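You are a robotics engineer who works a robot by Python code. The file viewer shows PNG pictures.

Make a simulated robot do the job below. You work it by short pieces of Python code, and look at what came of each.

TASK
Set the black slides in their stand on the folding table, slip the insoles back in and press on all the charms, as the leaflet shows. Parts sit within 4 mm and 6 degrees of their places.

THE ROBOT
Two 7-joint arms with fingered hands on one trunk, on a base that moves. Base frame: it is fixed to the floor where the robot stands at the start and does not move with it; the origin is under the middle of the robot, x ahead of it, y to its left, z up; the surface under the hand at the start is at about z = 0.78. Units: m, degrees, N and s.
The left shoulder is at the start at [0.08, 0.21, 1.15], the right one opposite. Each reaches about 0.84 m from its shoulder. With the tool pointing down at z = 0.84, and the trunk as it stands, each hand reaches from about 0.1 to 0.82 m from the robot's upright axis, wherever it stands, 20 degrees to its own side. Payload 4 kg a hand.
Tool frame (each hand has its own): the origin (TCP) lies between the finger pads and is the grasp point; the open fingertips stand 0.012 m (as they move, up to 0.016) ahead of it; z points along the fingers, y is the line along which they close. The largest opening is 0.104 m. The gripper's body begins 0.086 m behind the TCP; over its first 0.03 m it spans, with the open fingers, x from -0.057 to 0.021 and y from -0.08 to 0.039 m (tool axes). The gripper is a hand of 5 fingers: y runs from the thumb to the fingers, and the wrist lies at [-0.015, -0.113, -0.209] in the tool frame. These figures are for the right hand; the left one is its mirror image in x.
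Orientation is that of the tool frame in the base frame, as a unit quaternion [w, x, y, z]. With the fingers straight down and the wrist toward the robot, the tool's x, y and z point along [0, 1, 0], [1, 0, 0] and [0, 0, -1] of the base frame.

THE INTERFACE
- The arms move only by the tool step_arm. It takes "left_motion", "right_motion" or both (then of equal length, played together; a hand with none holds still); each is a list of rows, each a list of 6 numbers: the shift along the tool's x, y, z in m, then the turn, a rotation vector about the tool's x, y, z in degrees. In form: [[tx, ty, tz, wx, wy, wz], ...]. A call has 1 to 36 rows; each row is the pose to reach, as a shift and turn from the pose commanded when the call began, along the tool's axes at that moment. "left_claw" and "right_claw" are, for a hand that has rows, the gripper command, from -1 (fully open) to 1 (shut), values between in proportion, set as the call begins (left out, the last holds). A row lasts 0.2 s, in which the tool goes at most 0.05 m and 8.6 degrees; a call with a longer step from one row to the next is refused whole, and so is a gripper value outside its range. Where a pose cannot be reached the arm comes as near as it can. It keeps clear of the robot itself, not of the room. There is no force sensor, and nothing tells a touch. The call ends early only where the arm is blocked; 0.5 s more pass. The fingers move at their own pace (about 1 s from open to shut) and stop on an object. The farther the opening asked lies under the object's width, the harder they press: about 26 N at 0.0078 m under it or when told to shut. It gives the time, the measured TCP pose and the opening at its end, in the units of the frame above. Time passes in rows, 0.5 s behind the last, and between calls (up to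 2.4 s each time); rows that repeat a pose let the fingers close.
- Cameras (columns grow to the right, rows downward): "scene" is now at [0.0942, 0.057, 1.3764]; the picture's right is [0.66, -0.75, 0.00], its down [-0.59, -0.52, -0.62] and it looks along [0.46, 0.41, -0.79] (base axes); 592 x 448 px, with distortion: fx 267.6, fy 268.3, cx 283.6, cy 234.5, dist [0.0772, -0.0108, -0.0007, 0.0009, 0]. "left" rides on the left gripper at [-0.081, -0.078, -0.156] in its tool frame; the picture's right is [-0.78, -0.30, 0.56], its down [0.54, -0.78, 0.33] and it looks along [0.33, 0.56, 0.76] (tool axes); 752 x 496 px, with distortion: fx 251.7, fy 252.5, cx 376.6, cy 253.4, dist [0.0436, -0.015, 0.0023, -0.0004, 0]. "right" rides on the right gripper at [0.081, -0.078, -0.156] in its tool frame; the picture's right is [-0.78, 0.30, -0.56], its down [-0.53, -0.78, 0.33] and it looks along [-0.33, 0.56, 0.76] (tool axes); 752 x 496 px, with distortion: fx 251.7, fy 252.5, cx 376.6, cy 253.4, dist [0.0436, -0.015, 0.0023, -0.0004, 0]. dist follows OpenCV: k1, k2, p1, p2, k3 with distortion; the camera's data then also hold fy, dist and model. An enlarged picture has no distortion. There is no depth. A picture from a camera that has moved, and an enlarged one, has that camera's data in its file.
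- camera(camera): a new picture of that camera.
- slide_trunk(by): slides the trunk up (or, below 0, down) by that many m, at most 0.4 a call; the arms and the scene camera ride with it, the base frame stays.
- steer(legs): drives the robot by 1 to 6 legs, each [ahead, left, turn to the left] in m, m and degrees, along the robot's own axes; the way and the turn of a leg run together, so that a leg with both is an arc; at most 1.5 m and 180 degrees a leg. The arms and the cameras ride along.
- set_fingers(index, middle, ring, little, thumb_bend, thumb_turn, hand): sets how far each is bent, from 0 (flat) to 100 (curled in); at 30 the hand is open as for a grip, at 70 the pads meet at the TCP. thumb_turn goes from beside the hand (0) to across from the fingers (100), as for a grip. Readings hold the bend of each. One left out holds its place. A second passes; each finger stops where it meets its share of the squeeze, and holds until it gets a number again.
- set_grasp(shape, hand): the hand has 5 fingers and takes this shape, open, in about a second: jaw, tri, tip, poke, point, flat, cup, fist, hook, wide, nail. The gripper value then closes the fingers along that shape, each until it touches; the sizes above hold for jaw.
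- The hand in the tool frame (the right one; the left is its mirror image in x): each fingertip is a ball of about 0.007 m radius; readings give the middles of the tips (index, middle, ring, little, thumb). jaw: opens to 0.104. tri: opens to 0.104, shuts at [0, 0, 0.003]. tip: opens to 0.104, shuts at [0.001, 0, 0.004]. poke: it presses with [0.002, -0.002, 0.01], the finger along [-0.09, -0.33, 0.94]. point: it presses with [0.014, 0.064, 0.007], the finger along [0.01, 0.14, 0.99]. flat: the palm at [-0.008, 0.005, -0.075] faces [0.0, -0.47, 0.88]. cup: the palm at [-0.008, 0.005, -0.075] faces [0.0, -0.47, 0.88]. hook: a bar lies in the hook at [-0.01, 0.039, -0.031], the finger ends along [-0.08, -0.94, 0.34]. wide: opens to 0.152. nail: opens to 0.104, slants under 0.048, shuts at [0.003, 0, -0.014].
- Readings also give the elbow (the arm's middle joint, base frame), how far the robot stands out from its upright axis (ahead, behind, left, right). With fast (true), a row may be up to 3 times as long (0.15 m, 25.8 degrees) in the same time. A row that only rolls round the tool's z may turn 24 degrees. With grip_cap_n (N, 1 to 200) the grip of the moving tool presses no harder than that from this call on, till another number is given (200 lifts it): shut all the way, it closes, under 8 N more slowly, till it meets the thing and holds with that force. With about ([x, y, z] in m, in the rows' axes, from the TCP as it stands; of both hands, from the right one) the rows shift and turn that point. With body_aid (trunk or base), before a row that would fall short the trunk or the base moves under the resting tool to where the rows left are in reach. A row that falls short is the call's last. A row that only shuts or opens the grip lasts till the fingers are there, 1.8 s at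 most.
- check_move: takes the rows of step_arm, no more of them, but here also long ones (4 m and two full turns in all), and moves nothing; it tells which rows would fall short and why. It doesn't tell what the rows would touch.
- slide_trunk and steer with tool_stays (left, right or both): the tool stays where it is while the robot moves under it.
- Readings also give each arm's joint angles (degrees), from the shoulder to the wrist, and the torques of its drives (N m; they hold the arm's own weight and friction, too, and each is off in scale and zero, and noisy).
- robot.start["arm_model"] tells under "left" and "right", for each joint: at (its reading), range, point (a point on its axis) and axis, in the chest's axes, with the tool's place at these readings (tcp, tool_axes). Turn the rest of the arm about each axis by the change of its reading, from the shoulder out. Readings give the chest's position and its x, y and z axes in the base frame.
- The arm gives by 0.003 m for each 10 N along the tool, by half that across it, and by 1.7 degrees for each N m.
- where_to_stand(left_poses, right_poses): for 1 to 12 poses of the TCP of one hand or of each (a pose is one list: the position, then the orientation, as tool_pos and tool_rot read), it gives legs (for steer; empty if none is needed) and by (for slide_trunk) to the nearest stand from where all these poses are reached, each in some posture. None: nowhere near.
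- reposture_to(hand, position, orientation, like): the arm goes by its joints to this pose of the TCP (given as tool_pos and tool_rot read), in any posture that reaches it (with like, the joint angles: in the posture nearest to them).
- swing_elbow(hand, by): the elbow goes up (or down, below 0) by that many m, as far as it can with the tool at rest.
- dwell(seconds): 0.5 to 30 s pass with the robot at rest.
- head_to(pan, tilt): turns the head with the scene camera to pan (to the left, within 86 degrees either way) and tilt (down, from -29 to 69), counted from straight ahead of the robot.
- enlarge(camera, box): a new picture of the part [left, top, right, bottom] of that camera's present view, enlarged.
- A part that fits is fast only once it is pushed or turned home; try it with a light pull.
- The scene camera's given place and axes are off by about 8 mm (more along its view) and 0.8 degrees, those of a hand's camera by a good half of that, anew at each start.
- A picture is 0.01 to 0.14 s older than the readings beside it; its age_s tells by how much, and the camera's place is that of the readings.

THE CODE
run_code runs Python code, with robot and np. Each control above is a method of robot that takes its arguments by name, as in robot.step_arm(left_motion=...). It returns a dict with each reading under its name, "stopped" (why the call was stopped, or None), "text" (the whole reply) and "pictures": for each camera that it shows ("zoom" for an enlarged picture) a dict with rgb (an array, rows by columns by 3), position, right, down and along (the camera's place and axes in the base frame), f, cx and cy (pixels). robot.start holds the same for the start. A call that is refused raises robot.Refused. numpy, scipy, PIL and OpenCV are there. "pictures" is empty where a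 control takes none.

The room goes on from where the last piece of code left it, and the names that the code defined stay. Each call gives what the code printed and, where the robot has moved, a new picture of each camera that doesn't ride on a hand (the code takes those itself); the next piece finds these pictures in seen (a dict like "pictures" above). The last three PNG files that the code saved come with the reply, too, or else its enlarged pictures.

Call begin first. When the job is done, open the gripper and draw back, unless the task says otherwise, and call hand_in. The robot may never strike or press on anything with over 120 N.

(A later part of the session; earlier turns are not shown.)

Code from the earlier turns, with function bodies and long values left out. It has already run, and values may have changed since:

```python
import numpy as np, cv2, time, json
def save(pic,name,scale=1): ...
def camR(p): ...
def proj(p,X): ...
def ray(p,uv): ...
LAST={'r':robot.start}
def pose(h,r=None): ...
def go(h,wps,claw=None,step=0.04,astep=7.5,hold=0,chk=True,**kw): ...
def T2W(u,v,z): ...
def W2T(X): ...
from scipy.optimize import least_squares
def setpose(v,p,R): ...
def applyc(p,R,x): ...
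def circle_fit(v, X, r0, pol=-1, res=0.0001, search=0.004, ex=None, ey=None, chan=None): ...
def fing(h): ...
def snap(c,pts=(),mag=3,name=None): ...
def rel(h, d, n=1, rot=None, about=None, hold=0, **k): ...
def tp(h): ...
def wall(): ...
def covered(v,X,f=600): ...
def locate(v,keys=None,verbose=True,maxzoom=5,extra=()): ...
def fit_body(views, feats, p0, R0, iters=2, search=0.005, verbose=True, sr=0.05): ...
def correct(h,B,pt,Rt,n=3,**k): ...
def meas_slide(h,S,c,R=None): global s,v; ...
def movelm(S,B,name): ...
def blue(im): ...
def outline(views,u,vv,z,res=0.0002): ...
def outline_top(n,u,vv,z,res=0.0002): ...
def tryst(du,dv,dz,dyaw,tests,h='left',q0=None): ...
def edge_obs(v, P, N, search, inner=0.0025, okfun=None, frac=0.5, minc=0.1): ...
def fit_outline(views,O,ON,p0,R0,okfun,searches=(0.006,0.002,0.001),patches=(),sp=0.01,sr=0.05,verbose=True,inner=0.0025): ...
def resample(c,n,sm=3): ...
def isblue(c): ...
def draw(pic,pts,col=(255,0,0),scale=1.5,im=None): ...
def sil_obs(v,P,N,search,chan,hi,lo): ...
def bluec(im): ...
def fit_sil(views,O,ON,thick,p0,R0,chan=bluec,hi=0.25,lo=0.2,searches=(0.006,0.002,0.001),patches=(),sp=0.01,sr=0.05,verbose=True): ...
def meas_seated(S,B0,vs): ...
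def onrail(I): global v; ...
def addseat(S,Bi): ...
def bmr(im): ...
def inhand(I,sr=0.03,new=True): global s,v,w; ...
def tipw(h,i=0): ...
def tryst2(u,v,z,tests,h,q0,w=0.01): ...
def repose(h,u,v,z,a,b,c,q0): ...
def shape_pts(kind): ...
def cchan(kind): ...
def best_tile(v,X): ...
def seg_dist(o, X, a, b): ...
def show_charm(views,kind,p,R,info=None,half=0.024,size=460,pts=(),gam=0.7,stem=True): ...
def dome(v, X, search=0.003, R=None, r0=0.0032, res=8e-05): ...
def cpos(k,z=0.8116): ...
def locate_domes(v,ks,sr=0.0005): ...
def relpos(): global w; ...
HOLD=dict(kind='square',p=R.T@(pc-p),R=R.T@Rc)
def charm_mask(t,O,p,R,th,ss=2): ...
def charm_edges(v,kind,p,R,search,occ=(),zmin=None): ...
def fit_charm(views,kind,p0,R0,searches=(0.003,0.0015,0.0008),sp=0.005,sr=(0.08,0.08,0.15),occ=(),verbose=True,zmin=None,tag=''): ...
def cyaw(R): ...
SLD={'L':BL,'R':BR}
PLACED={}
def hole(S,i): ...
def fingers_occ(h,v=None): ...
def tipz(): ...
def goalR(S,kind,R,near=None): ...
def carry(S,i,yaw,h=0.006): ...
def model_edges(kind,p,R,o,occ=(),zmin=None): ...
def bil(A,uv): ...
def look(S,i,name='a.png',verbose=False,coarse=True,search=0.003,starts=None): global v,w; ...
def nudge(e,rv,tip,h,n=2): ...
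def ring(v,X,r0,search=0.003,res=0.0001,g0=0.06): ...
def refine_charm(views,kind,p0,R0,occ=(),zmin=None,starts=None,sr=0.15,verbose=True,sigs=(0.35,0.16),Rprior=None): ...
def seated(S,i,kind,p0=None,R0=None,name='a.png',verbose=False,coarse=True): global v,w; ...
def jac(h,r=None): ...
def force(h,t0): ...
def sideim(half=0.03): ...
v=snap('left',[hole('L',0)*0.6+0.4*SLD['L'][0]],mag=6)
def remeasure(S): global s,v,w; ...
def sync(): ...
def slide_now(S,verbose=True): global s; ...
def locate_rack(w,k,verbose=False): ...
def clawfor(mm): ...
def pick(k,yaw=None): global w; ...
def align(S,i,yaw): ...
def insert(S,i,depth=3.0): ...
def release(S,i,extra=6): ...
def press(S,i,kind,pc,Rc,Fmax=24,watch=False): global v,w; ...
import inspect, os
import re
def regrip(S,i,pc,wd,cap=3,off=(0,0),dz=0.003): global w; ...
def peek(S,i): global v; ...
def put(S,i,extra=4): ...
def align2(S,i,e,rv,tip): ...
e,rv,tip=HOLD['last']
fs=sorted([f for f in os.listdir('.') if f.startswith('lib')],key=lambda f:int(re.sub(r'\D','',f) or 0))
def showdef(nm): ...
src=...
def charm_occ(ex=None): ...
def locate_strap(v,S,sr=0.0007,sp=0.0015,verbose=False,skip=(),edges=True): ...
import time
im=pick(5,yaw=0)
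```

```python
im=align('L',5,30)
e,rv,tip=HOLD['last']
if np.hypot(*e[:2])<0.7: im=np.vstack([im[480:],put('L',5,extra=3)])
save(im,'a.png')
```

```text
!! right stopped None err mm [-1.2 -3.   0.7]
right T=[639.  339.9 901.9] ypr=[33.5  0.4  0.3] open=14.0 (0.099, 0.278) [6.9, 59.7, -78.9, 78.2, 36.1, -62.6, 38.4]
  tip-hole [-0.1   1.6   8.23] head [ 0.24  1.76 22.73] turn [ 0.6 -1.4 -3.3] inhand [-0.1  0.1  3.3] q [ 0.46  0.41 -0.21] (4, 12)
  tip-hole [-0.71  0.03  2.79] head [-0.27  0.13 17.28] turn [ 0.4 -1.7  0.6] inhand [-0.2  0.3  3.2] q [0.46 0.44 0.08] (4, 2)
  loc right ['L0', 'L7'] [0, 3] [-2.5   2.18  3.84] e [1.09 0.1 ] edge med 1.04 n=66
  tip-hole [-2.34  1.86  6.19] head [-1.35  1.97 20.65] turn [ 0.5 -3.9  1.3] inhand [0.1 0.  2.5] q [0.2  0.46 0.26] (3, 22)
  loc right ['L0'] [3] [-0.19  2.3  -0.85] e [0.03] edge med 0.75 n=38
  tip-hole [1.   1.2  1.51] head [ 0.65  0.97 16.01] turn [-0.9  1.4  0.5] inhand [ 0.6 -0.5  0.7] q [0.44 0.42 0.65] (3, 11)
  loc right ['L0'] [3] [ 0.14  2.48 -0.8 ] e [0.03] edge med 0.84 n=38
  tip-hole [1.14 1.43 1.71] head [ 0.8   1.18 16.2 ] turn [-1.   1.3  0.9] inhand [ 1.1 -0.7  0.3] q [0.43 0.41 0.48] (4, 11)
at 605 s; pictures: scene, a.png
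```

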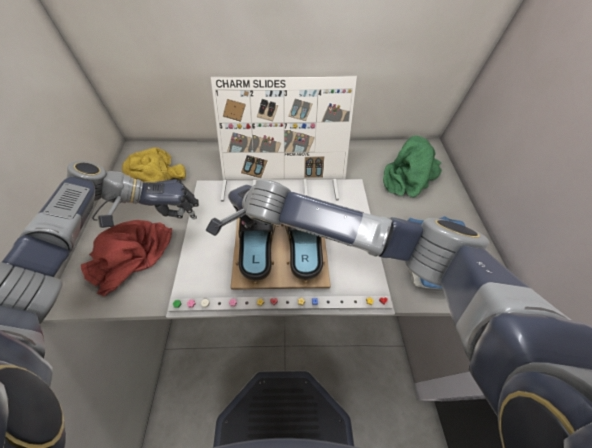

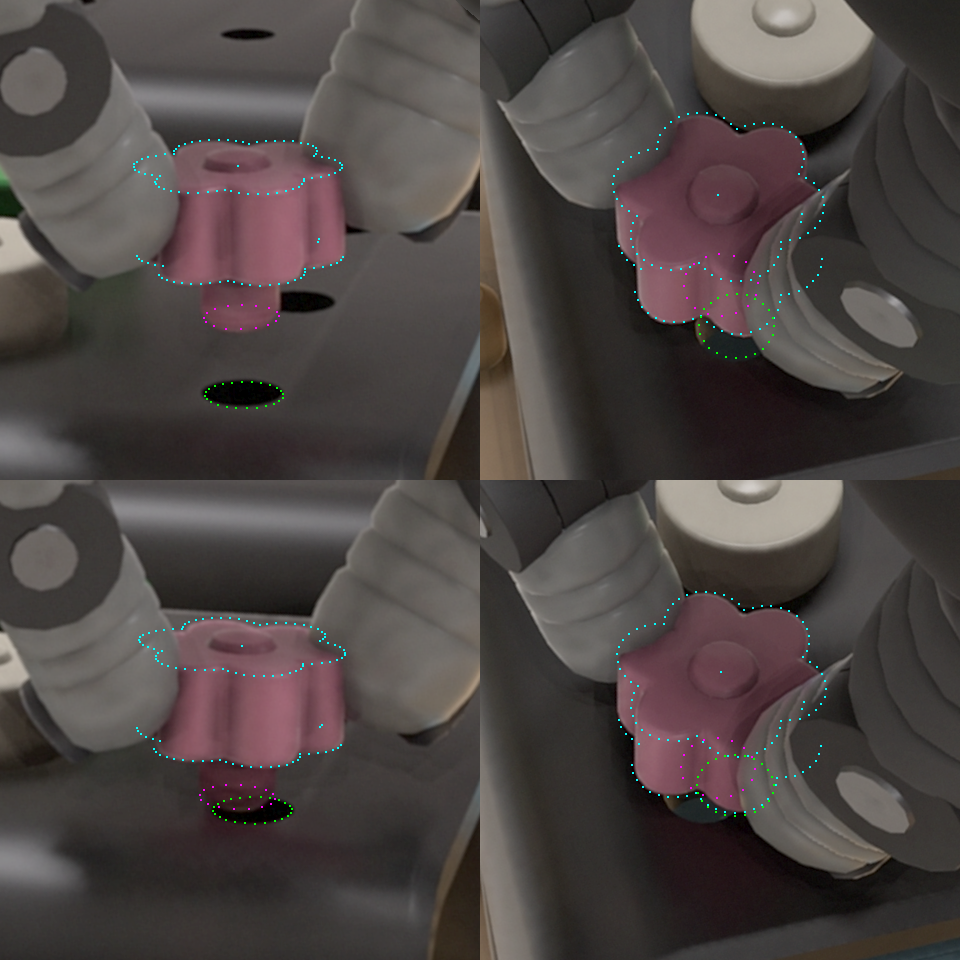

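```python
showdef('toolfromcam'); showdef('addzoom'); showdef('best_tile'); showdef('seg_dist')
w=snap('right',[SLD['L'][0]],mag=4)
t=w['tiles'][-1]; im=t['rgb'].copy(); im=(255*(im/255.)**0.7).astype(np.uint8)
for i in range(8):
    X=PLACED[('L',i)]['p'] if ('L',i) in PLACED else hole('L',i)
    uv=proj(t,X); cv2.circle(im,tuple(np.round(uv).astype(int)),4,(0,255,0),1); cv2.putText(im,str(i),tuple(np.round(uv+6).astype(int)),0,0.5,(0,255,255),1)
save(np.vstack([im,w['rgb']]),'a.png'); fing('right')
```

```text
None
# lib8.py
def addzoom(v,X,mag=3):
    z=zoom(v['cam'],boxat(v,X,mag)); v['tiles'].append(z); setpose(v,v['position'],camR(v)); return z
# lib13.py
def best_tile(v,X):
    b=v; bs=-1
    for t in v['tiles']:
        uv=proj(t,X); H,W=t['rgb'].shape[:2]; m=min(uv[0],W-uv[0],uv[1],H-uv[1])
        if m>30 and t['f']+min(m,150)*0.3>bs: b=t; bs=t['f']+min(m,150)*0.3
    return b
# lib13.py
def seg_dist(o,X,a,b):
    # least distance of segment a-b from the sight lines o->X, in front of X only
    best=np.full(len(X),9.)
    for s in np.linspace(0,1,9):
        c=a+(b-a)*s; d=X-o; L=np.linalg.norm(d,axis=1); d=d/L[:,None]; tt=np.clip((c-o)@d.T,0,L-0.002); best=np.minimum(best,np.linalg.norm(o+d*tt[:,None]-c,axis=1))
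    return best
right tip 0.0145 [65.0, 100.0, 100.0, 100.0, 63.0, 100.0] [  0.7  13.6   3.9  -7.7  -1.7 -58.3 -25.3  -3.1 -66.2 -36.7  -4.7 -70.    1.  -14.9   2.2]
at 605 s; pictures: a.png
```

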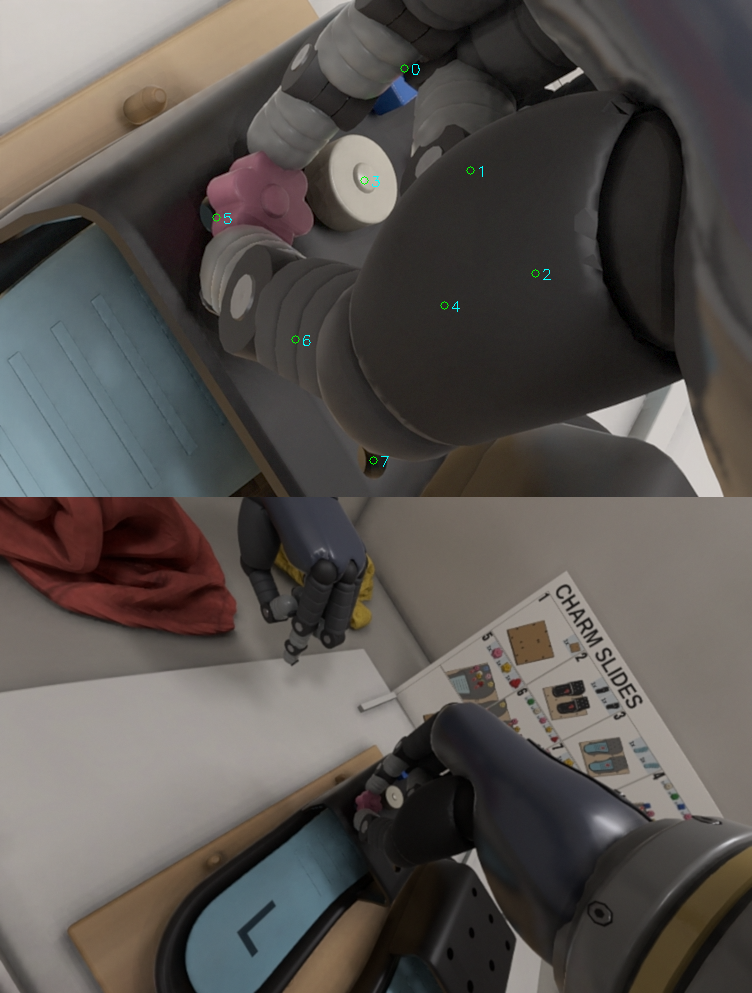

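```python
def npoly(t,pts):
    out=[]
    for q in pts:
        c=camR(t).T@ray(t,np.array(q,float)); out.append(c[:2]/c[2])
    return (np.array(out)*1000).astype(np.float32)
HMASK=[npoly(t,[(248,135),(290,45),(330,0),(752,0),(752,420),(680,385),(560,425),(430,462),(345,440),(300,385),(222,345),(200,280),(215,230),(300,250),(355,255),(385,205),(410,150),(415,95),(375,100),(330,140),(300,168),(260,160)]),
       npoly(w,[(425,215),(455,205),(500,225),(640,320),(720,320),(750,340),(750,494),(545,494),(540,460),(490,415),(470,350),(440,360)])]
src=open('lib29.py').read()
src='''
def masked(v,P,margin=0.002):
    P=np.atleast_2d(P)
    if v['cam']!='right': return np.zeros(len(P),bool)
    c=(P-v['position'])@camR(v); q=c[:,:2]/c[:,2:]*1000
    return np.array([max(cv2.pointPolygonTest(m,(float(a[0]),float(a[1])),True) for m in HMASK)>-margin/z*1000 for a,z in zip(q,c[:,2])])
CORR={}
'''+src
src=src.replace("    obs=[];tags=[]\n","""    obs=[];tags=[]; pn=np.array(v['position']); c_=CORR.get(v['cam'])
    if v['cam']=='right':
        if c_ and c_['S']==S and np.linalg.norm(c_['p']-pn)<0.015 and LAST['r']['time']-c_['t']<4: setpose(v,pn+0.7*c_['d'],camR(v)); sp=0.001
        O_='R' if S=='L' else 'L'; Xo=[hole(O_,j) for j in range(8)]; Xo=[x for x in Xo if not masked(v,x)[0] and 30<proj(v,x)[0]<722 and 25<proj(v,x)[1]<470]
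        if len(Xo) and sum(not masked(v,hole(S,j))[0] for j in range(8) if (S,j) not in skip)<4: addzoom(v,np.mean(Xo,0),5)
""")
src=src.replace("if not covered(v,X,900): continue\n            d=","if not covered(v,X,900) or masked(v,PLACED[(S_,i)]['p'] if (S_,i) in PLACED else X)[0]: continue\n            d=")
src=src.replace("                if len(rows)<10: continue\n","                if len(rows): m_=masked(v,np.array([r[0] for r in rows])@dd['R'].T+dd['p'],0.001); rows=[r for r,b in zip(rows,m_) if not b]\n                if len(rows)<10: continue\n")
src=src.replace("1.0 if S_==S else 0.3","1.0 if S_==S else 0.2")
src=src.replace("    e=np.linalg.norm(r1,axis=1)*0.1\n","    e=np.linalg.norm(r1,axis=1)*0.1; CORR[v['cam']]=dict(S=S,p=pn,d=v['position']-pn,t=LAST['r']['time'])\n").replace("(W2T(v['position']-p0)*1000)","(W2T(v['position']-pn)*1000)")
print([k for k in LAST['r'].keys()])
open('lib30.py','w').write(src); exec(src)
HOLD['p']=np.array([-0.2,0.3,3.2])/1000
e,rv,tip=look('L',5,'a.png',verbose=True,coarse=True)
```

```text
['stopped', 'text', 'clock', 'left_tool_pos', 'left_tool_rot', 'left_opening', 'left_shape', 'left_bend', 'left_fingertips', 'left_joint angles', 'left_joint torques', 'left_elbow', 'right_tool_pos', 'right_tool_rot', 'right_opening', 'right_shape', 'right_bend', 'right_fingertips', 'right_joint angles', 'right_joint torques', 'right_elbow', "right joints allow a turn about the tool's z of", 'trunk travel left (down, up)', 'robot x, y, heading', 'stands out', 'chest position', 'chest axes', 'head pan, tilt', 'pictures']
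Traceback (most recent call last):
  File "code125", line 30, in <module>
    e,rv,tip=look('L',5,'a.png',verbose=True,coarse=True)
             ~~~~^^^^^^^^^^^^^^^^^^^^^^^^^^^^^^^^^^^^^^^^
KeyError: 'time'
at 605 s; pictures: 1817_zoom.png, 1819_zoom.png, 1820_zoom.png
```

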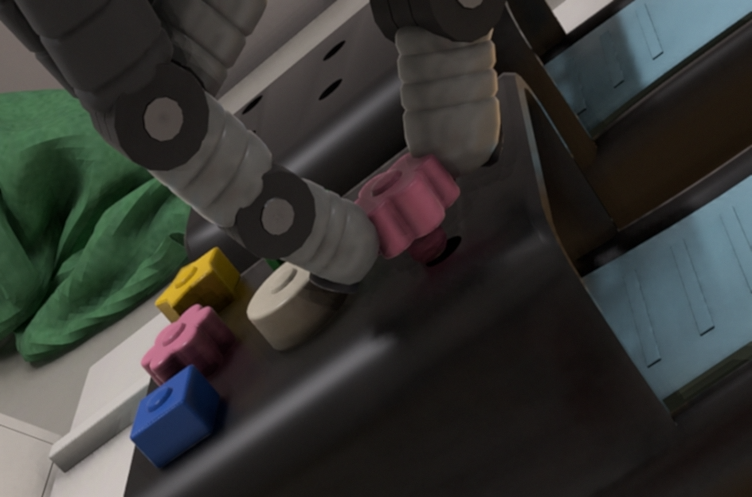

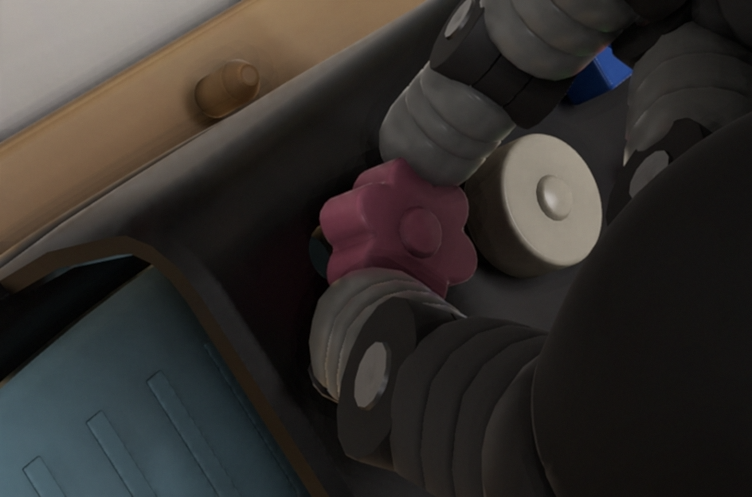

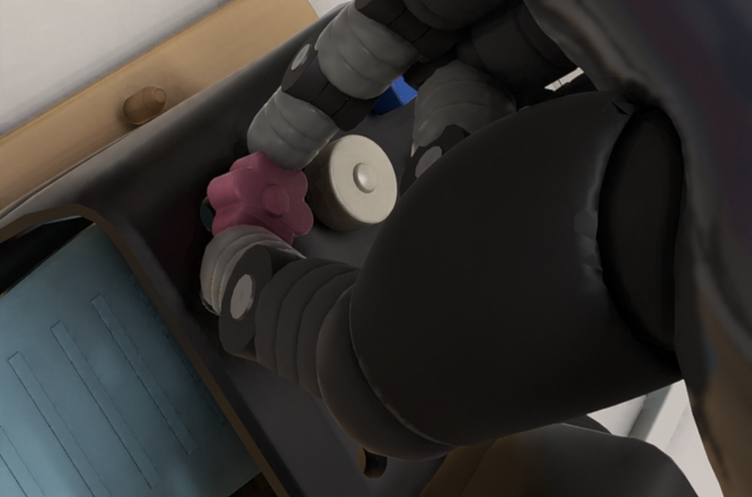

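```python
src=open('lib30.py').read().replace("['time']","['clock']"); open('lib30.py','w').write(src); exec(src)
HOLD['p']=np.array([-0.2,0.3,3.2])/1000
e,rv,tip=look('L',5,'a.png',verbose=True,coarse=True)
```

```text
loc left ['R3'] [0, 1, 2] [-0.7   0.1   0.09] e [0.31] edge med 0.10 n=117
  loc right ['L7', 'R0', 'R1', 'R2', 'R3', 'R4', 'R5'] [0, 3] [-0.41 -0.18  0.38] e [0.03 0.13 0.1  0.1  0.07 0.08 0.09] edge med 0.07 n=52
 flower T= [639.54 336.55 891.48] yaw -60.5 tilt(u,v) [-1.2 -1.1] n [57, 36] stem 14 med 0.12 inl 0.74
  refined T= [639.66 336.7  891.58] yaw -60.5 tilt(u,v) [ 0.2 -0.6] mism 0.00 scores [78.6 78.3 78.5 78.2 76.9] [0.42 0.41]
  tip-hole [ 1.85 -1.6   0.88] head [ 1.9  -1.75 15.38] turn [-0.6 -0.2  1.2] inhand [0.1 0.4 2.4] q [0.42 0.41 0.  ] (3, 12)
at 605 s; pictures: a.png
```

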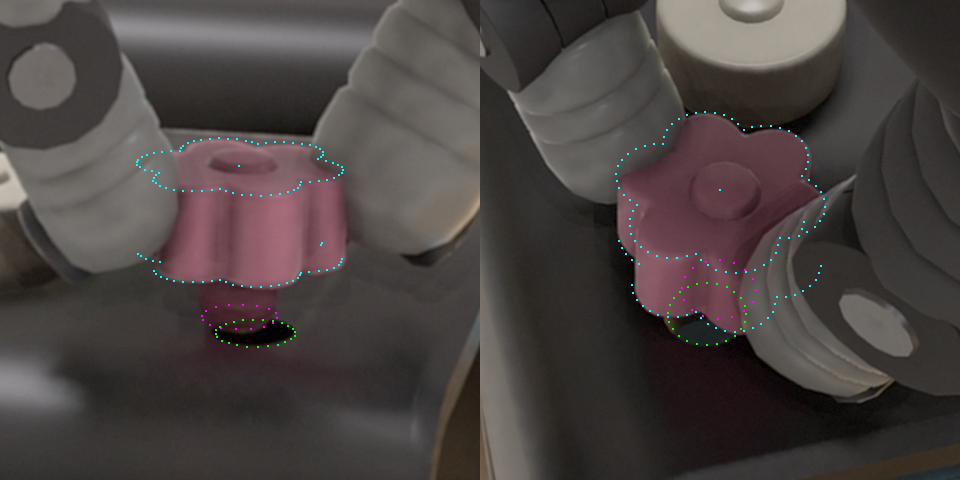

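```python
rel('right',[0,0,0.003],n=2,hold=1)
e,rv,tip=look('L',5,None,verbose=True,coarse=True); im0=HOLD['im']
im=align2('L',5,e,rv,tip); save(np.vstack([im0,im]),'a.png')
```

```text
loc left ['R3'] [0, 1, 2, 3] [-0.44 -0.27  0.49] e [0.19] edge med 0.10 n=131
  loc right ['R0', 'R1', 'R2', 'R3', 'R4', 'R5'] [3] [-0.73  0.31  0.33] e [0.03 0.05 0.06 0.06 0.07 0.1 ] edge med 0.17 n=43
 flower T= [638.42 335.3  892.26] yaw -60.4 tilt(u,v) [-1.8  0.6] n [61, 35] stem 18 med 0.15 inl 0.70
  refined T= [638.5  335.39 892.42] yaw -60.8 tilt(u,v) [-0.9  0.3] mism -0.30 scores [81.2 81.2 81.2 81.2 79.9] [0.43 0.43]
  tip-hole [ 0.96 -3.15  1.72] head [ 0.74 -3.07 16.22] turn [0.3 0.9 1.6] inhand [0.2 0.  2.8] q [ 0.43  0.43 -0.3 ] (4, 1)
  tip-hole [1.71 0.22 3.48] head [ 1.27  0.46 17.98] turn [ 1.   1.7 -0.9] inhand [0.1 0.1 3. ] q [ 0.46  0.41 -0.09] (3, 12)
  tip-hole [-0.72  0.4   1.56] head [-1.13  0.7  16.05] turn [ 1.2  1.6 -0.7] inhand [0.1 0.1 2.9] q [ 0.43  0.42 -0.17] (4, 12)
  tip-hole [-0.69 -1.16  1.09] head [-0.85 -0.98 15.59] turn [ 0.7  0.6 -0.3] inhand [0.1 0.1 2.7] q [ 0.4   0.42 -0.18] (3, 2)
  tip-hole [ 0.7  -0.28  2.21] head [ 0.06 -0.14 16.69] turn [ 0.6  2.5 -0.3] inhand [-0. -0.  3.] q [ 0.46  0.43 -0.13] (4, 12)
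at 608 s; pictures: scene, a.png
```

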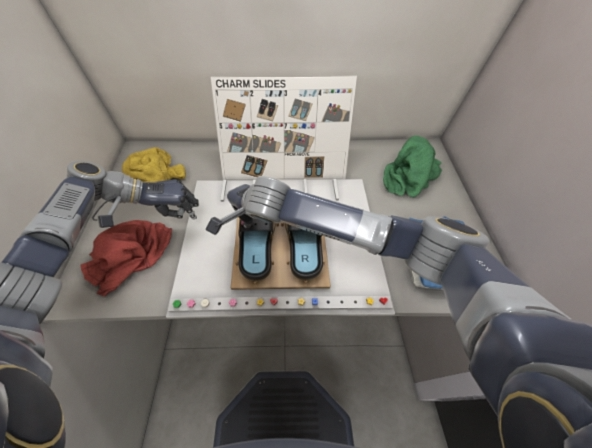

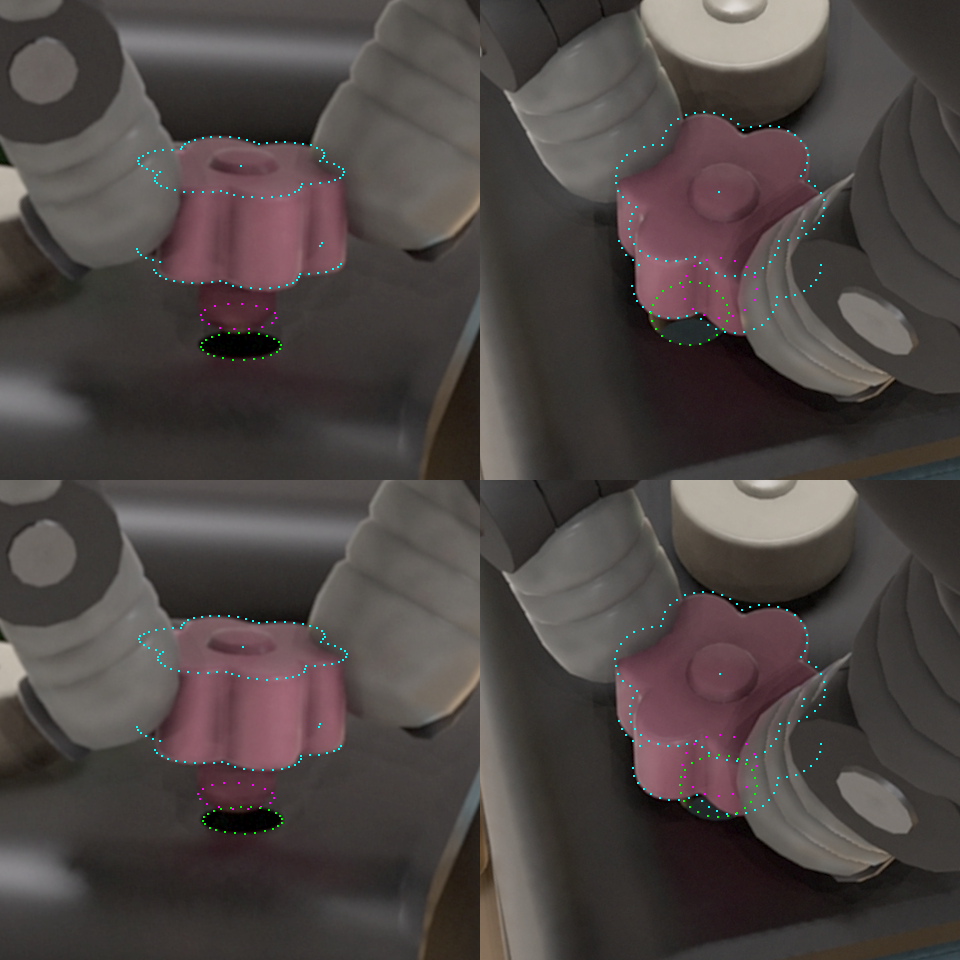

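```python
save(put('L',5,extra=3),'a.png')
```

```text
tip-hole [-0.73  0.39 -1.89] head [-0.79  0.81 12.6 ] turn [1.6 0.3 4.6] inhand [ 0.4 -0.2  2.5] q [ 0.43  0.43 -0.39] (3, 11)
  F [ 1.  -0.  -0.3]
  tip-hole [ 0.04 -0.07 -3.71] head [-0.48  0.1  10.78] turn [ 0.7  2.  -3.2] inhand [-0.  -0.2  3. ] q [ 0.52  0.41 -0.14] (3, 11)
  tip-hole [ 0.27  0.32 -3.52] head [-0.33  0.63 10.96] turn [ 1.2  2.3 -0.6] inhand [ 0.  -0.6  2.7] q [ 0.48  0.42 -0.13] (3, 11)
  L5 flower head [0.07 0.28 8.97] turn [ 0.8  0.6 -1.6] q [ 0.58  0.56 -0.01] (15, 23)
at 615 s; pictures: scene, a.png
```

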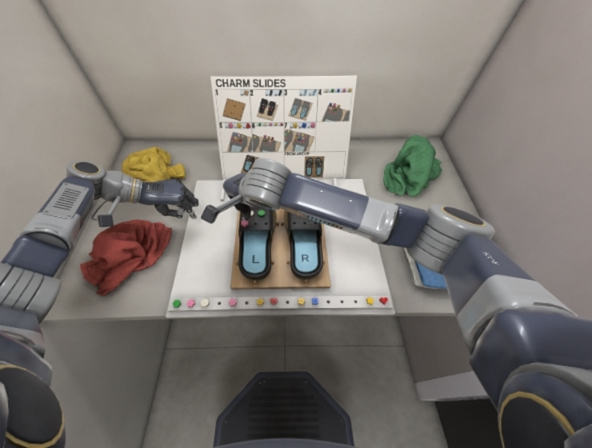

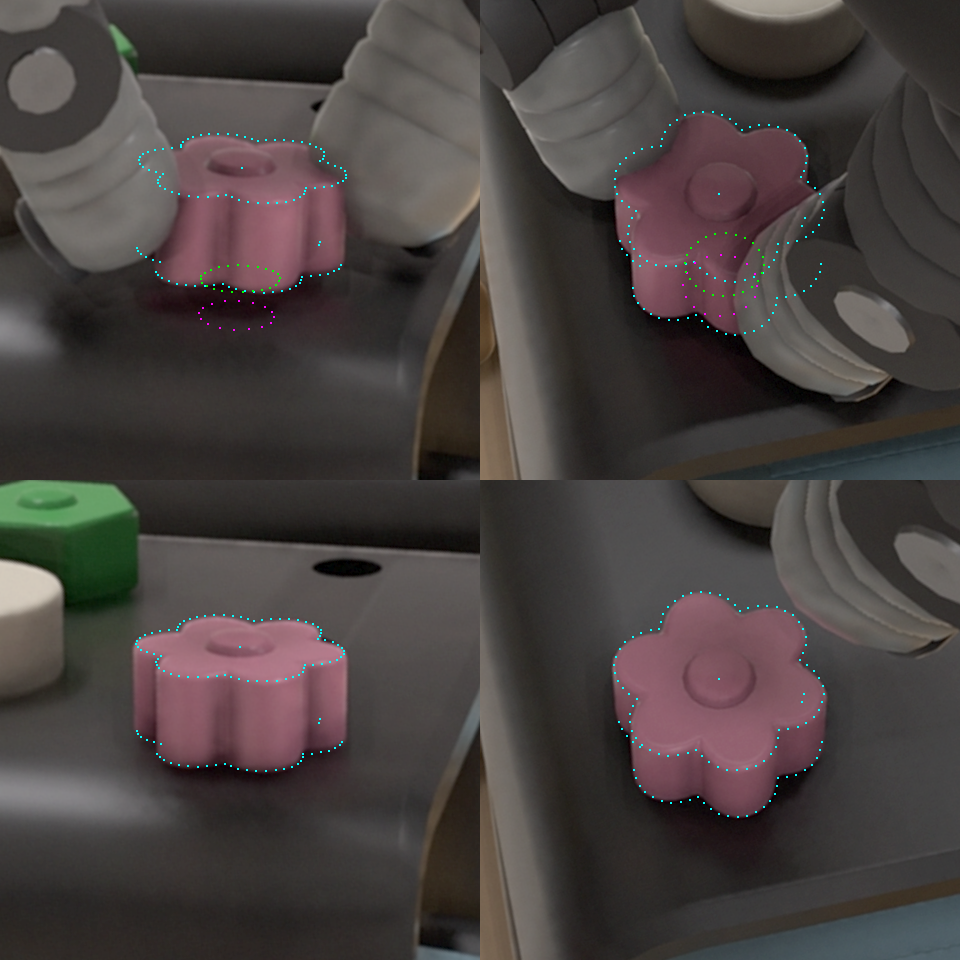

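```python
src=open('lib18.py').read().replace("occ=fingers_occ('right',w);","occ=fingers_occ('right',w)+charm_occ((S,i));")
src+=open('lib20.py').read().replace("occ=fingers_occ('right',w);","occ=fingers_occ('right',w)+charm_occ((S,i));")
open('lib31.py','w').write(src); exec(src)
press('L',5,'flower',HOLD['pc'],HOLD['Rc']); save(HOLD['im'],'b.png')
print('cam',W2T(v['position']).round(3))
im=pick(14); save(im,'a.png')
p,R=pose('left'); go('left',[(p+T2W(-0.01,-0.025,0.045),R,0.02)],hold=1); print(tp('left'),wall())
slide_now('L')
v=snap('left',[SLD['L'][0]],mag=6); locate_strap(v,'L',verbose=True); print('cam',W2T(v['position']).round(3)); save(v['tiles'][0]['rgb'],'c.png')
```

```text
press ['5N@-0.4', '12N@-0.6', '16N@-3.1', '24N@-1.1', '27N@-0.8'] tip [-1.5  3.8 -0.8]
  loc right ['L6', 'L7', 'R0', 'R1', 'R2', 'R3', 'R4', 'R5'] [3] [ 0.71 -2.85 -0.51] e [0.04 0.13 0.63 0.48 0.32 0.59 0.39 0.64] edge med 0.45 n=17
  L5 flower head [-0.4  -0.08  9.1 ] turn [ 0.8  0.4 -1.9] q [ 0.58  0.6  -0.1 ] (5, 21)
cam [0.579 0.605 0.975]
 over 14 star (0.1, 0.051) [91.4, 60.8, -137.1, 127.7, 2.6, -59.6, 67.9]
  to go [ 1.3  0.1 -8.4] charm off its slot [-0.4  0.2] yaw -0.5 n 4 [62] inl 0.87
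  to go [-1.4  0.8 -5.2] charm off its slot [-0.2  0.2] yaw -0.2 n 4 [61] inl 0.84
  to go [ 1.5 -1.   0.3] charm off its slot [-0.2  0.1] yaw -0.4 n 4 [77] inl 0.88
  to go [-0.8  0.  -0.5] charm off its slot [-0.2  0.2] yaw -0.4 n 4 [68] inl 0.81
right tip 0.0091 [65.0, 98.0, 99.0, 100.0, 68.0, 100.0] [  0.2  12.4   4.   -8.4  -3.5 -54.9 -25.4  -6.3 -61.3 -37.7  -6.7 -67.3   0.4 -11.6   2.5]
  held [-5.5  0.3  2. ] yaw -2.9 inl 0.80 [40]
left T=[670.4 463.4 904.1] ypr=[-80.1  22.1  -0.1] open=0.2 (0.108, 0.05)
slide L [667.18 313.02] yaw 1.07 n=8 maxerr 0.20
  loc left ['L6', 'L7', 'R0', 'R1'] [0, 4, 1, 2, 3, 5] [-0.85  0.49 -0.28] e [0.04 0.05 0.45 0.47] edge med 0.13 n=303
cam [0.568 0.58  1.021]
at 639 s; pictures: scene, b.png, a.png, c.png
```

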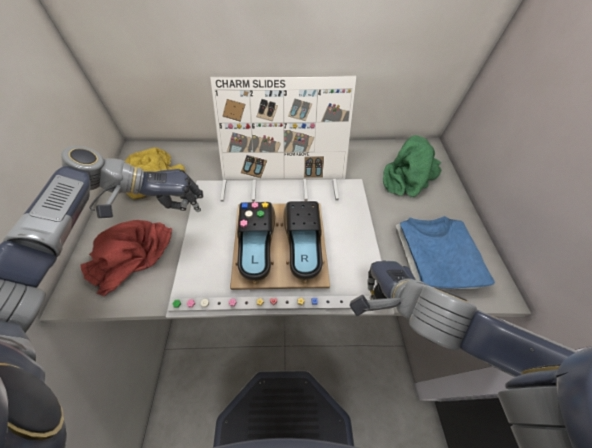

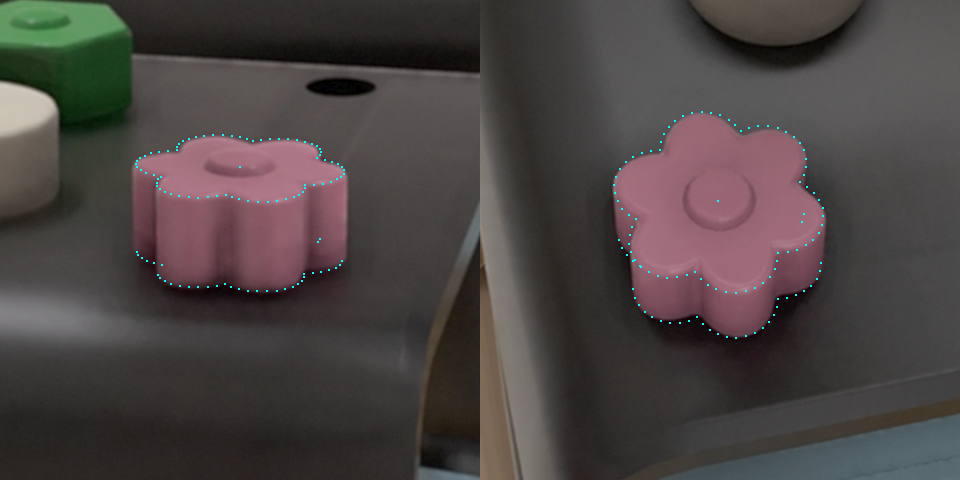

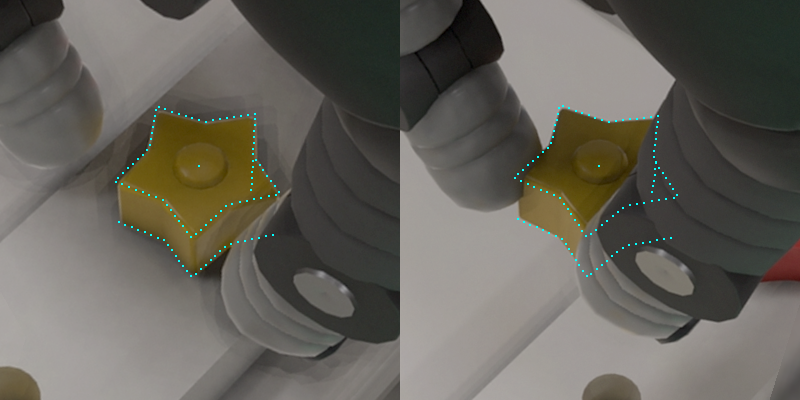

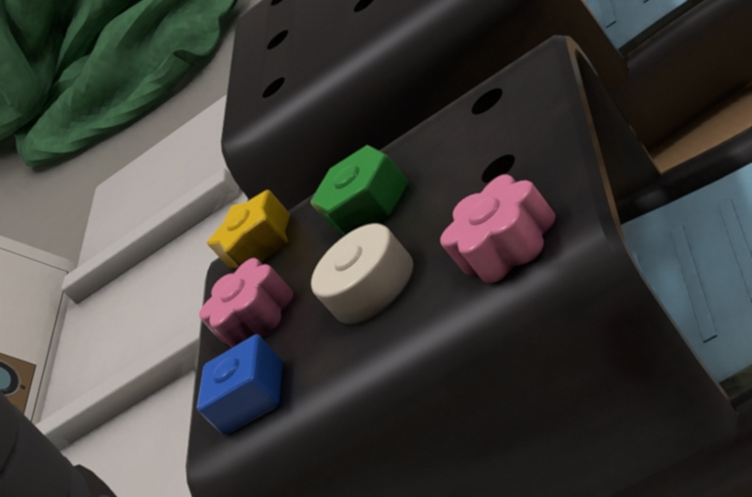

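```python
im=align('L',6,18); save(im,'a.png')
```

```text
right T=[635.4 316.8 900. ] ypr=[21.7 -0.2  0.6] open=10.0 (0.107, 0.269) [9.2, 62.3, -84.8, 81.9, 32.5, -67.1, 55.3]
  tip-hole [ 1.96 -1.67  7.2 ] head [ 2.99 -1.96 21.66] turn [-1.1 -4.1  1. ] inhand [-6.8  1.8  2.2] q [0.56 0.47 0.14] (6, 24)
  tip-hole [-0.71 -0.35  4.37] head [-0.2  -0.34 18.86] turn [ 0.  -2.   0.7] inhand [-6.9  2.3  2.1] q [ 0.53  0.47 -0.12] (6, 14)
  tip-hole [-0.12 -0.42  1.3 ] head [-0.35 -0.46 15.8 ] turn [-0.2  0.9 -1.1] inhand [-7.2  2.1  2.4] q [ 0.49  0.47 -0.1 ] (6, 14)
at 648 s; pictures: scene, a.png
```

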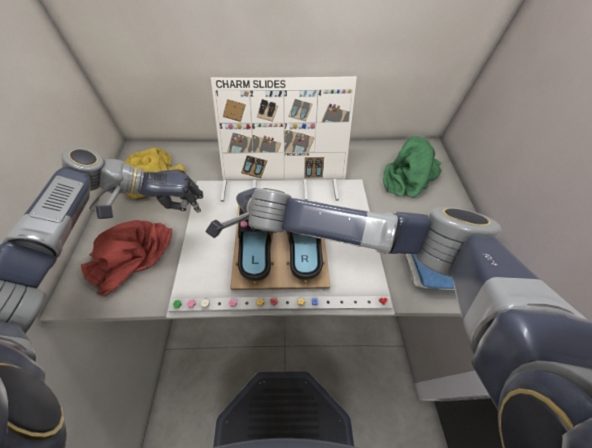

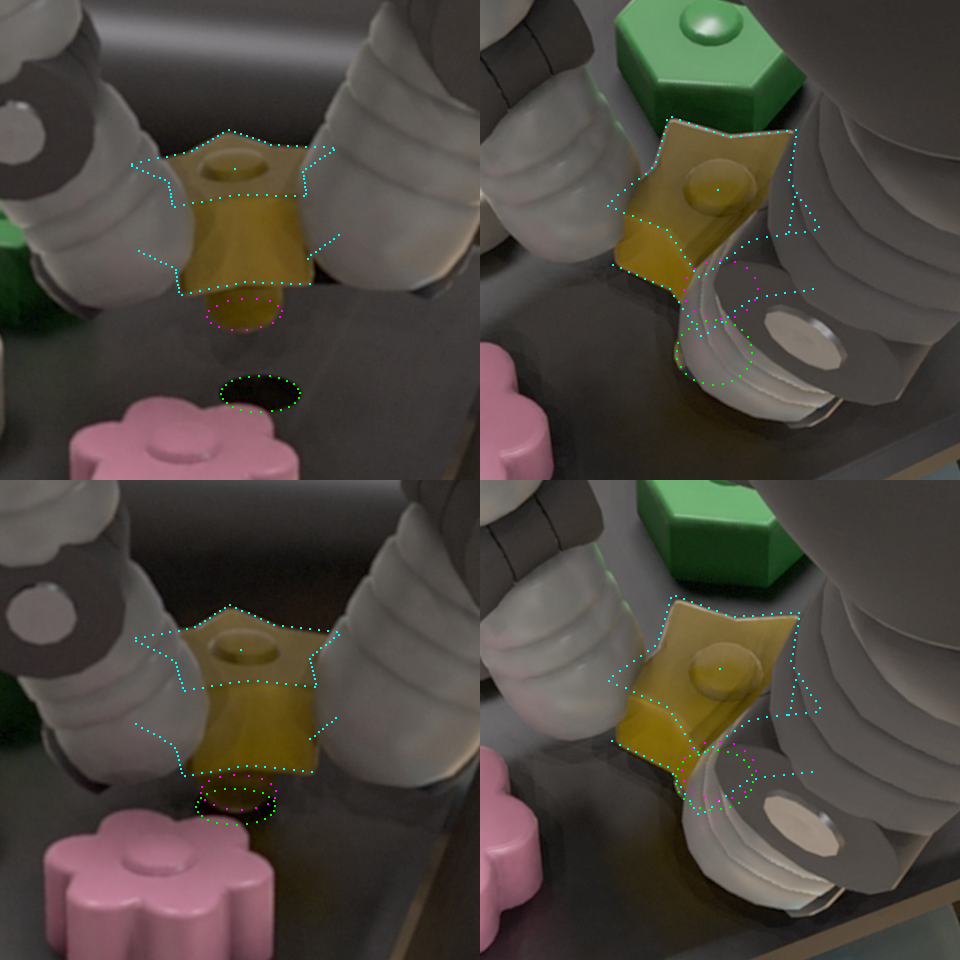

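```python
src=open('lib24.py').read().replace("d=0.006 if k==0 else 0.004; rel('right',[0,0,-d],n=2);","d=0.006 if k==0 else 0.004; c_=np.zeros(2) if k==0 else np.clip(-0.7*(e[:2]-e0[:2])/1000,-0.0012,0.0012); rel('right',[c_[0],c_[1],-d],n=2);")
src=src.replace("log.append('%.0fN@%.1f'%(F[2],e[2]))","log.append('%.0fN@%.1f,%.1f,%.1f'%(F[2],e[0],e[1],e[2])); e0=e if k==0 else e0")
open('lib32.py','w').write(src); exec(src)
save(put('L',6,extra=1),'a.png')
```

```text
tip-hole [-0.37  0.44 -2.3 ] head [ 0.12  0.34 12.19] turn [-0.4 -1.9  1.5] inhand [-6.9  1.6  2.2] q [ 0.44  0.47 -0.29] (6, 14)
  F [-0.6 -0.5  1.3]
  tip-hole [-0.42  0.39 -3.06] head [ 0.14  0.36 11.42] turn [-0.2 -2.2 -3.3] inhand [-6.8  2.1  2.5] q [0.5  0.45 0.08] (6, 14)
  tip-hole [-0.67  0.05 -2.92] head [-0.16 -0.24 11.57] turn [-1.1 -2.   0.5] inhand [-7.5  1.8  2.1] q [ 0.51  0.49 -0.09] (6, 14)
  L6 star head [ 0.14 -0.23  8.94] turn [ 2.5 -1.4 -0.1] q [0.57 0.64 0.01] (16, 35)
at 654 s; pictures: scene, a.png
```

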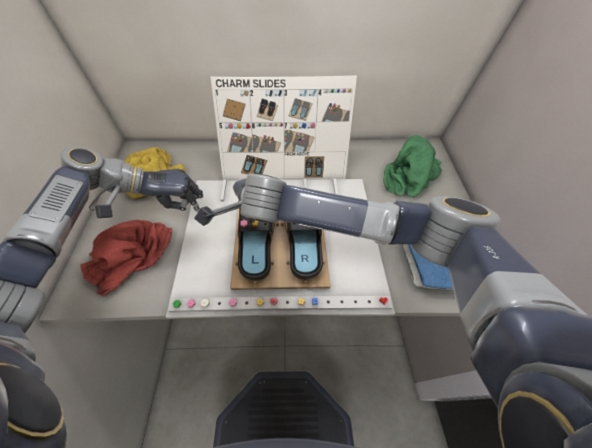

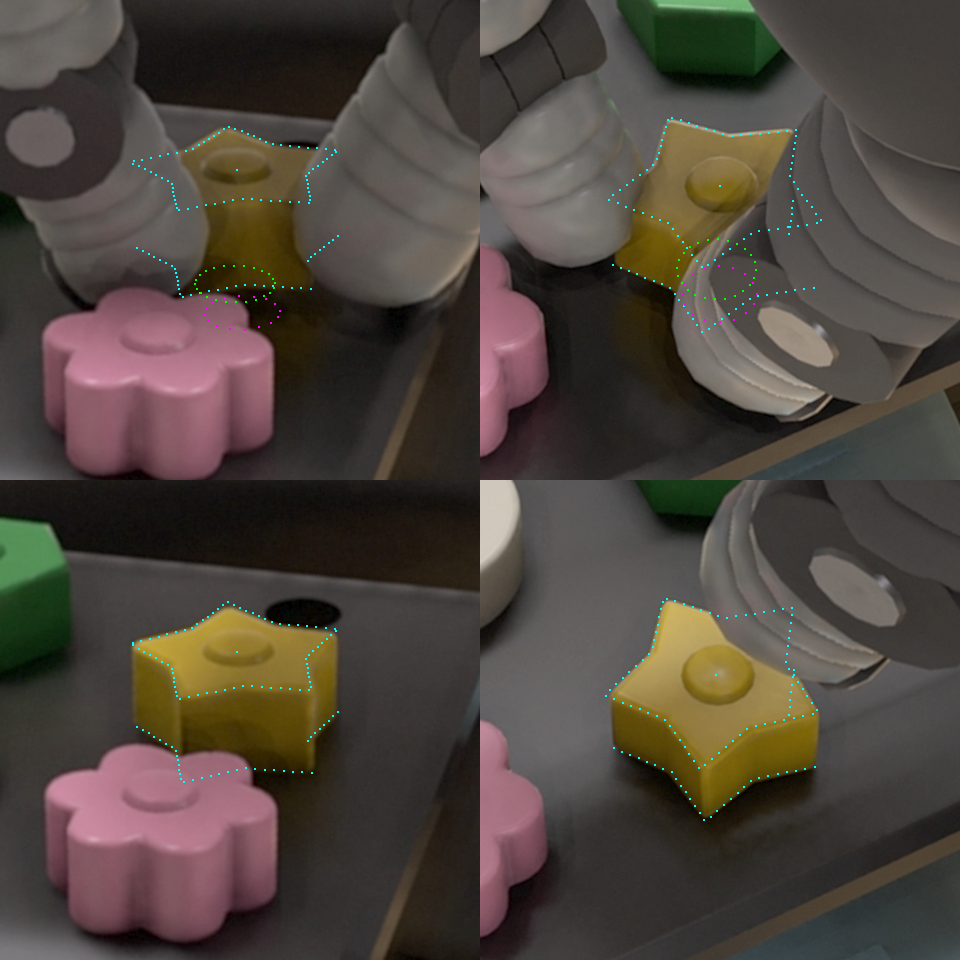

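```python
press('L',6,'star',HOLD['pc'],HOLD['Rc']); save(HOLD['im'],'b.png')
im=pick(15); save(im,'a.png')
slide_now('L')
```

```text
press ['6N@1.0,1.6,1.0', '13N@2.4,1.7,-0.1', '19N@1.0,0.9,-1.9', '26N@1.8,3.2,-0.8'] tip [ 1.8  3.2 -0.8]
  loc right ['L0', 'L5', 'L7'] [0, 4, 1, 3, 5] [-2.38 -0.61  0.39] e [0.25 0.63 0.79] edge med 0.25 n=300
  L6 star head [-0.02 -0.52  9.01] turn [ 1.7  0.5 -1.5] q [0.56 0.61 0.01] (16, 35)
 over 15 heart (0.108, 0.084) [79.3, 50.7, -130.1, 124.4, 0.9, -97.2, 105.2]
  to go [ 0.4 -1.1 -9.2] charm off its slot [-0.1  0.3] yaw -0.5 n 4 [73] inl 0.97
  to go [ 0.1  0.  -6.8] charm off its slot [-0.   0.2] yaw -0.4 n 4 [72] inl 0.99
  to go [ 0.6 -0.2 -1.1] charm off its slot [-0.1  0.2] yaw -0.3 n 4 [71] inl 0.94
right tip 0.0078 [64.0, 99.0, 100.0, 100.0, 67.0, 100.0] [  0.1  13.2   5.4  -8.2  -2.8 -54.2 -24.7  -4.8 -61.6 -37.5  -6.2 -68.6   0.  -14.    3.6]
  held [-1.8 -1.7  3.1] yaw -4.6 inl 0.89 [46]
slide L [669.29 313.85] yaw 1.82 n=8 maxerr 0.33
at 675 s; pictures: scene, b.png, a.png
```

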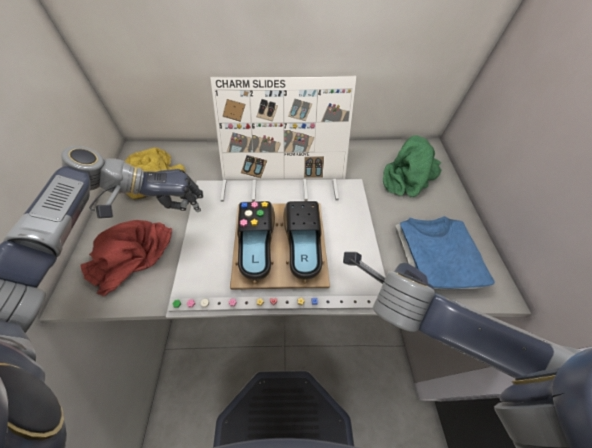

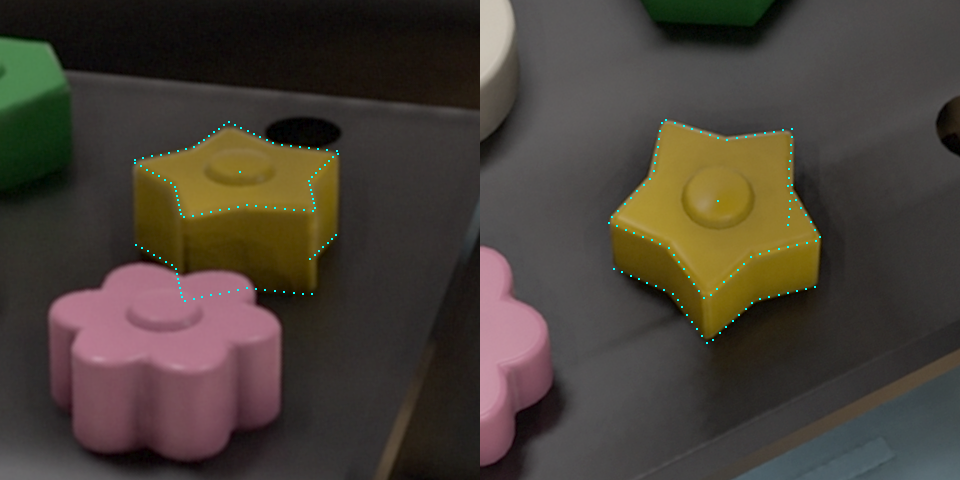

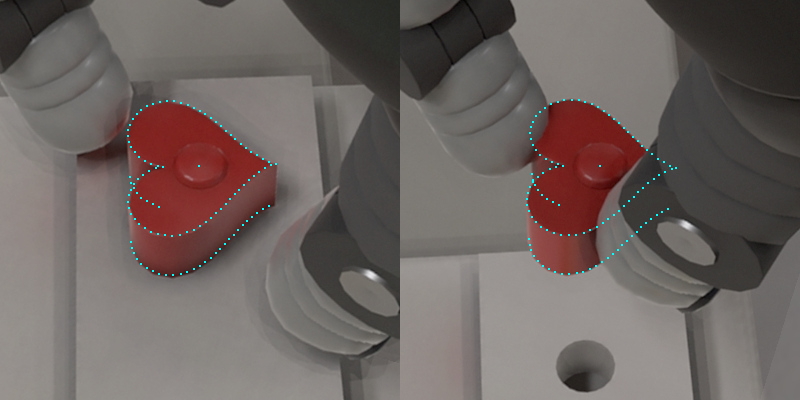

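```python
z=robot.enlarge(camera='scene',box=[265,135,365,210])['pictures']['zoom']['rgb']
save(cv2.resize(z,None,fx=1.7,fy=1.7,interpolation=cv2.INTER_CUBIC),'a.png')
l=robot.camera(camera='left')['pictures']['left']['rgb']; save(l,'b.png')
```

```text
at 675 s; pictures: a.png, b.png
```

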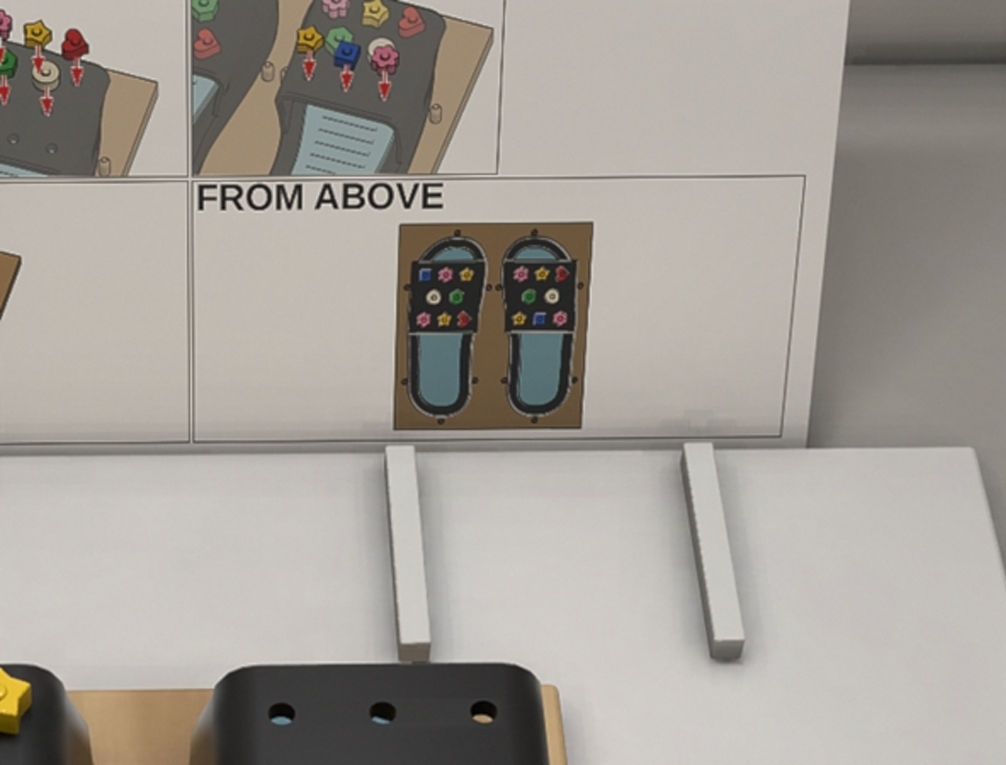

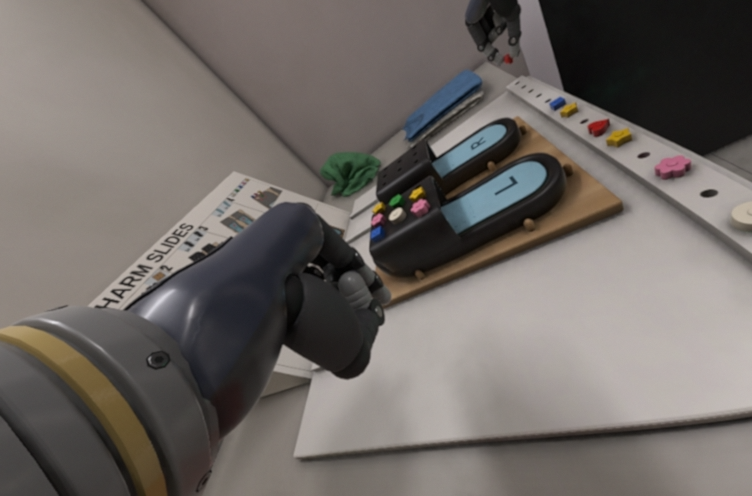

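```python
im=align('L',7,45); save(im,'a.png')
```

```text
right T=[638.9 286.6 902.1] ypr=[51.4 -0.4 -0.2] open=6.6 (0.107, 0.215) [19.7, 67.5, -89.3, 80.9, 59.7, -51.3, 13.0]
  tip-hole [ 0.28 -1.47  8.55] head [ 1.33 -0.27 22.96] turn [ 5.2 -3.6 12.6] inhand [-4.   0.   3.7] q [ 0.47  0.57 -0.42] (6, 35)
  tip-hole [1.92 1.04 2.1 ] head [ 1.81  0.64 16.6 ] turn [-1.6  0.4  1.8] inhand [-4.   0.1  3.9] q [ 0.48  0.58 -0.27] (6, 14)
  tip-hole [-1.09 -0.6   2.08] head [-1.23 -1.12 16.57] turn [-2.1  0.5  1.4] inhand [-4.  -0.1  3.8] q [ 0.52  0.56 -0.43] (6, 14)
  tip-hole [0.29 0.   2.09] head [ 0.28 -0.39 16.59] turn [-1.5  0.1 -1.8] inhand [-4.7 -0.2  3.8] q [ 0.51  0.54 -0.59] (6, 14)
at 684 s; pictures: scene, a.png
```

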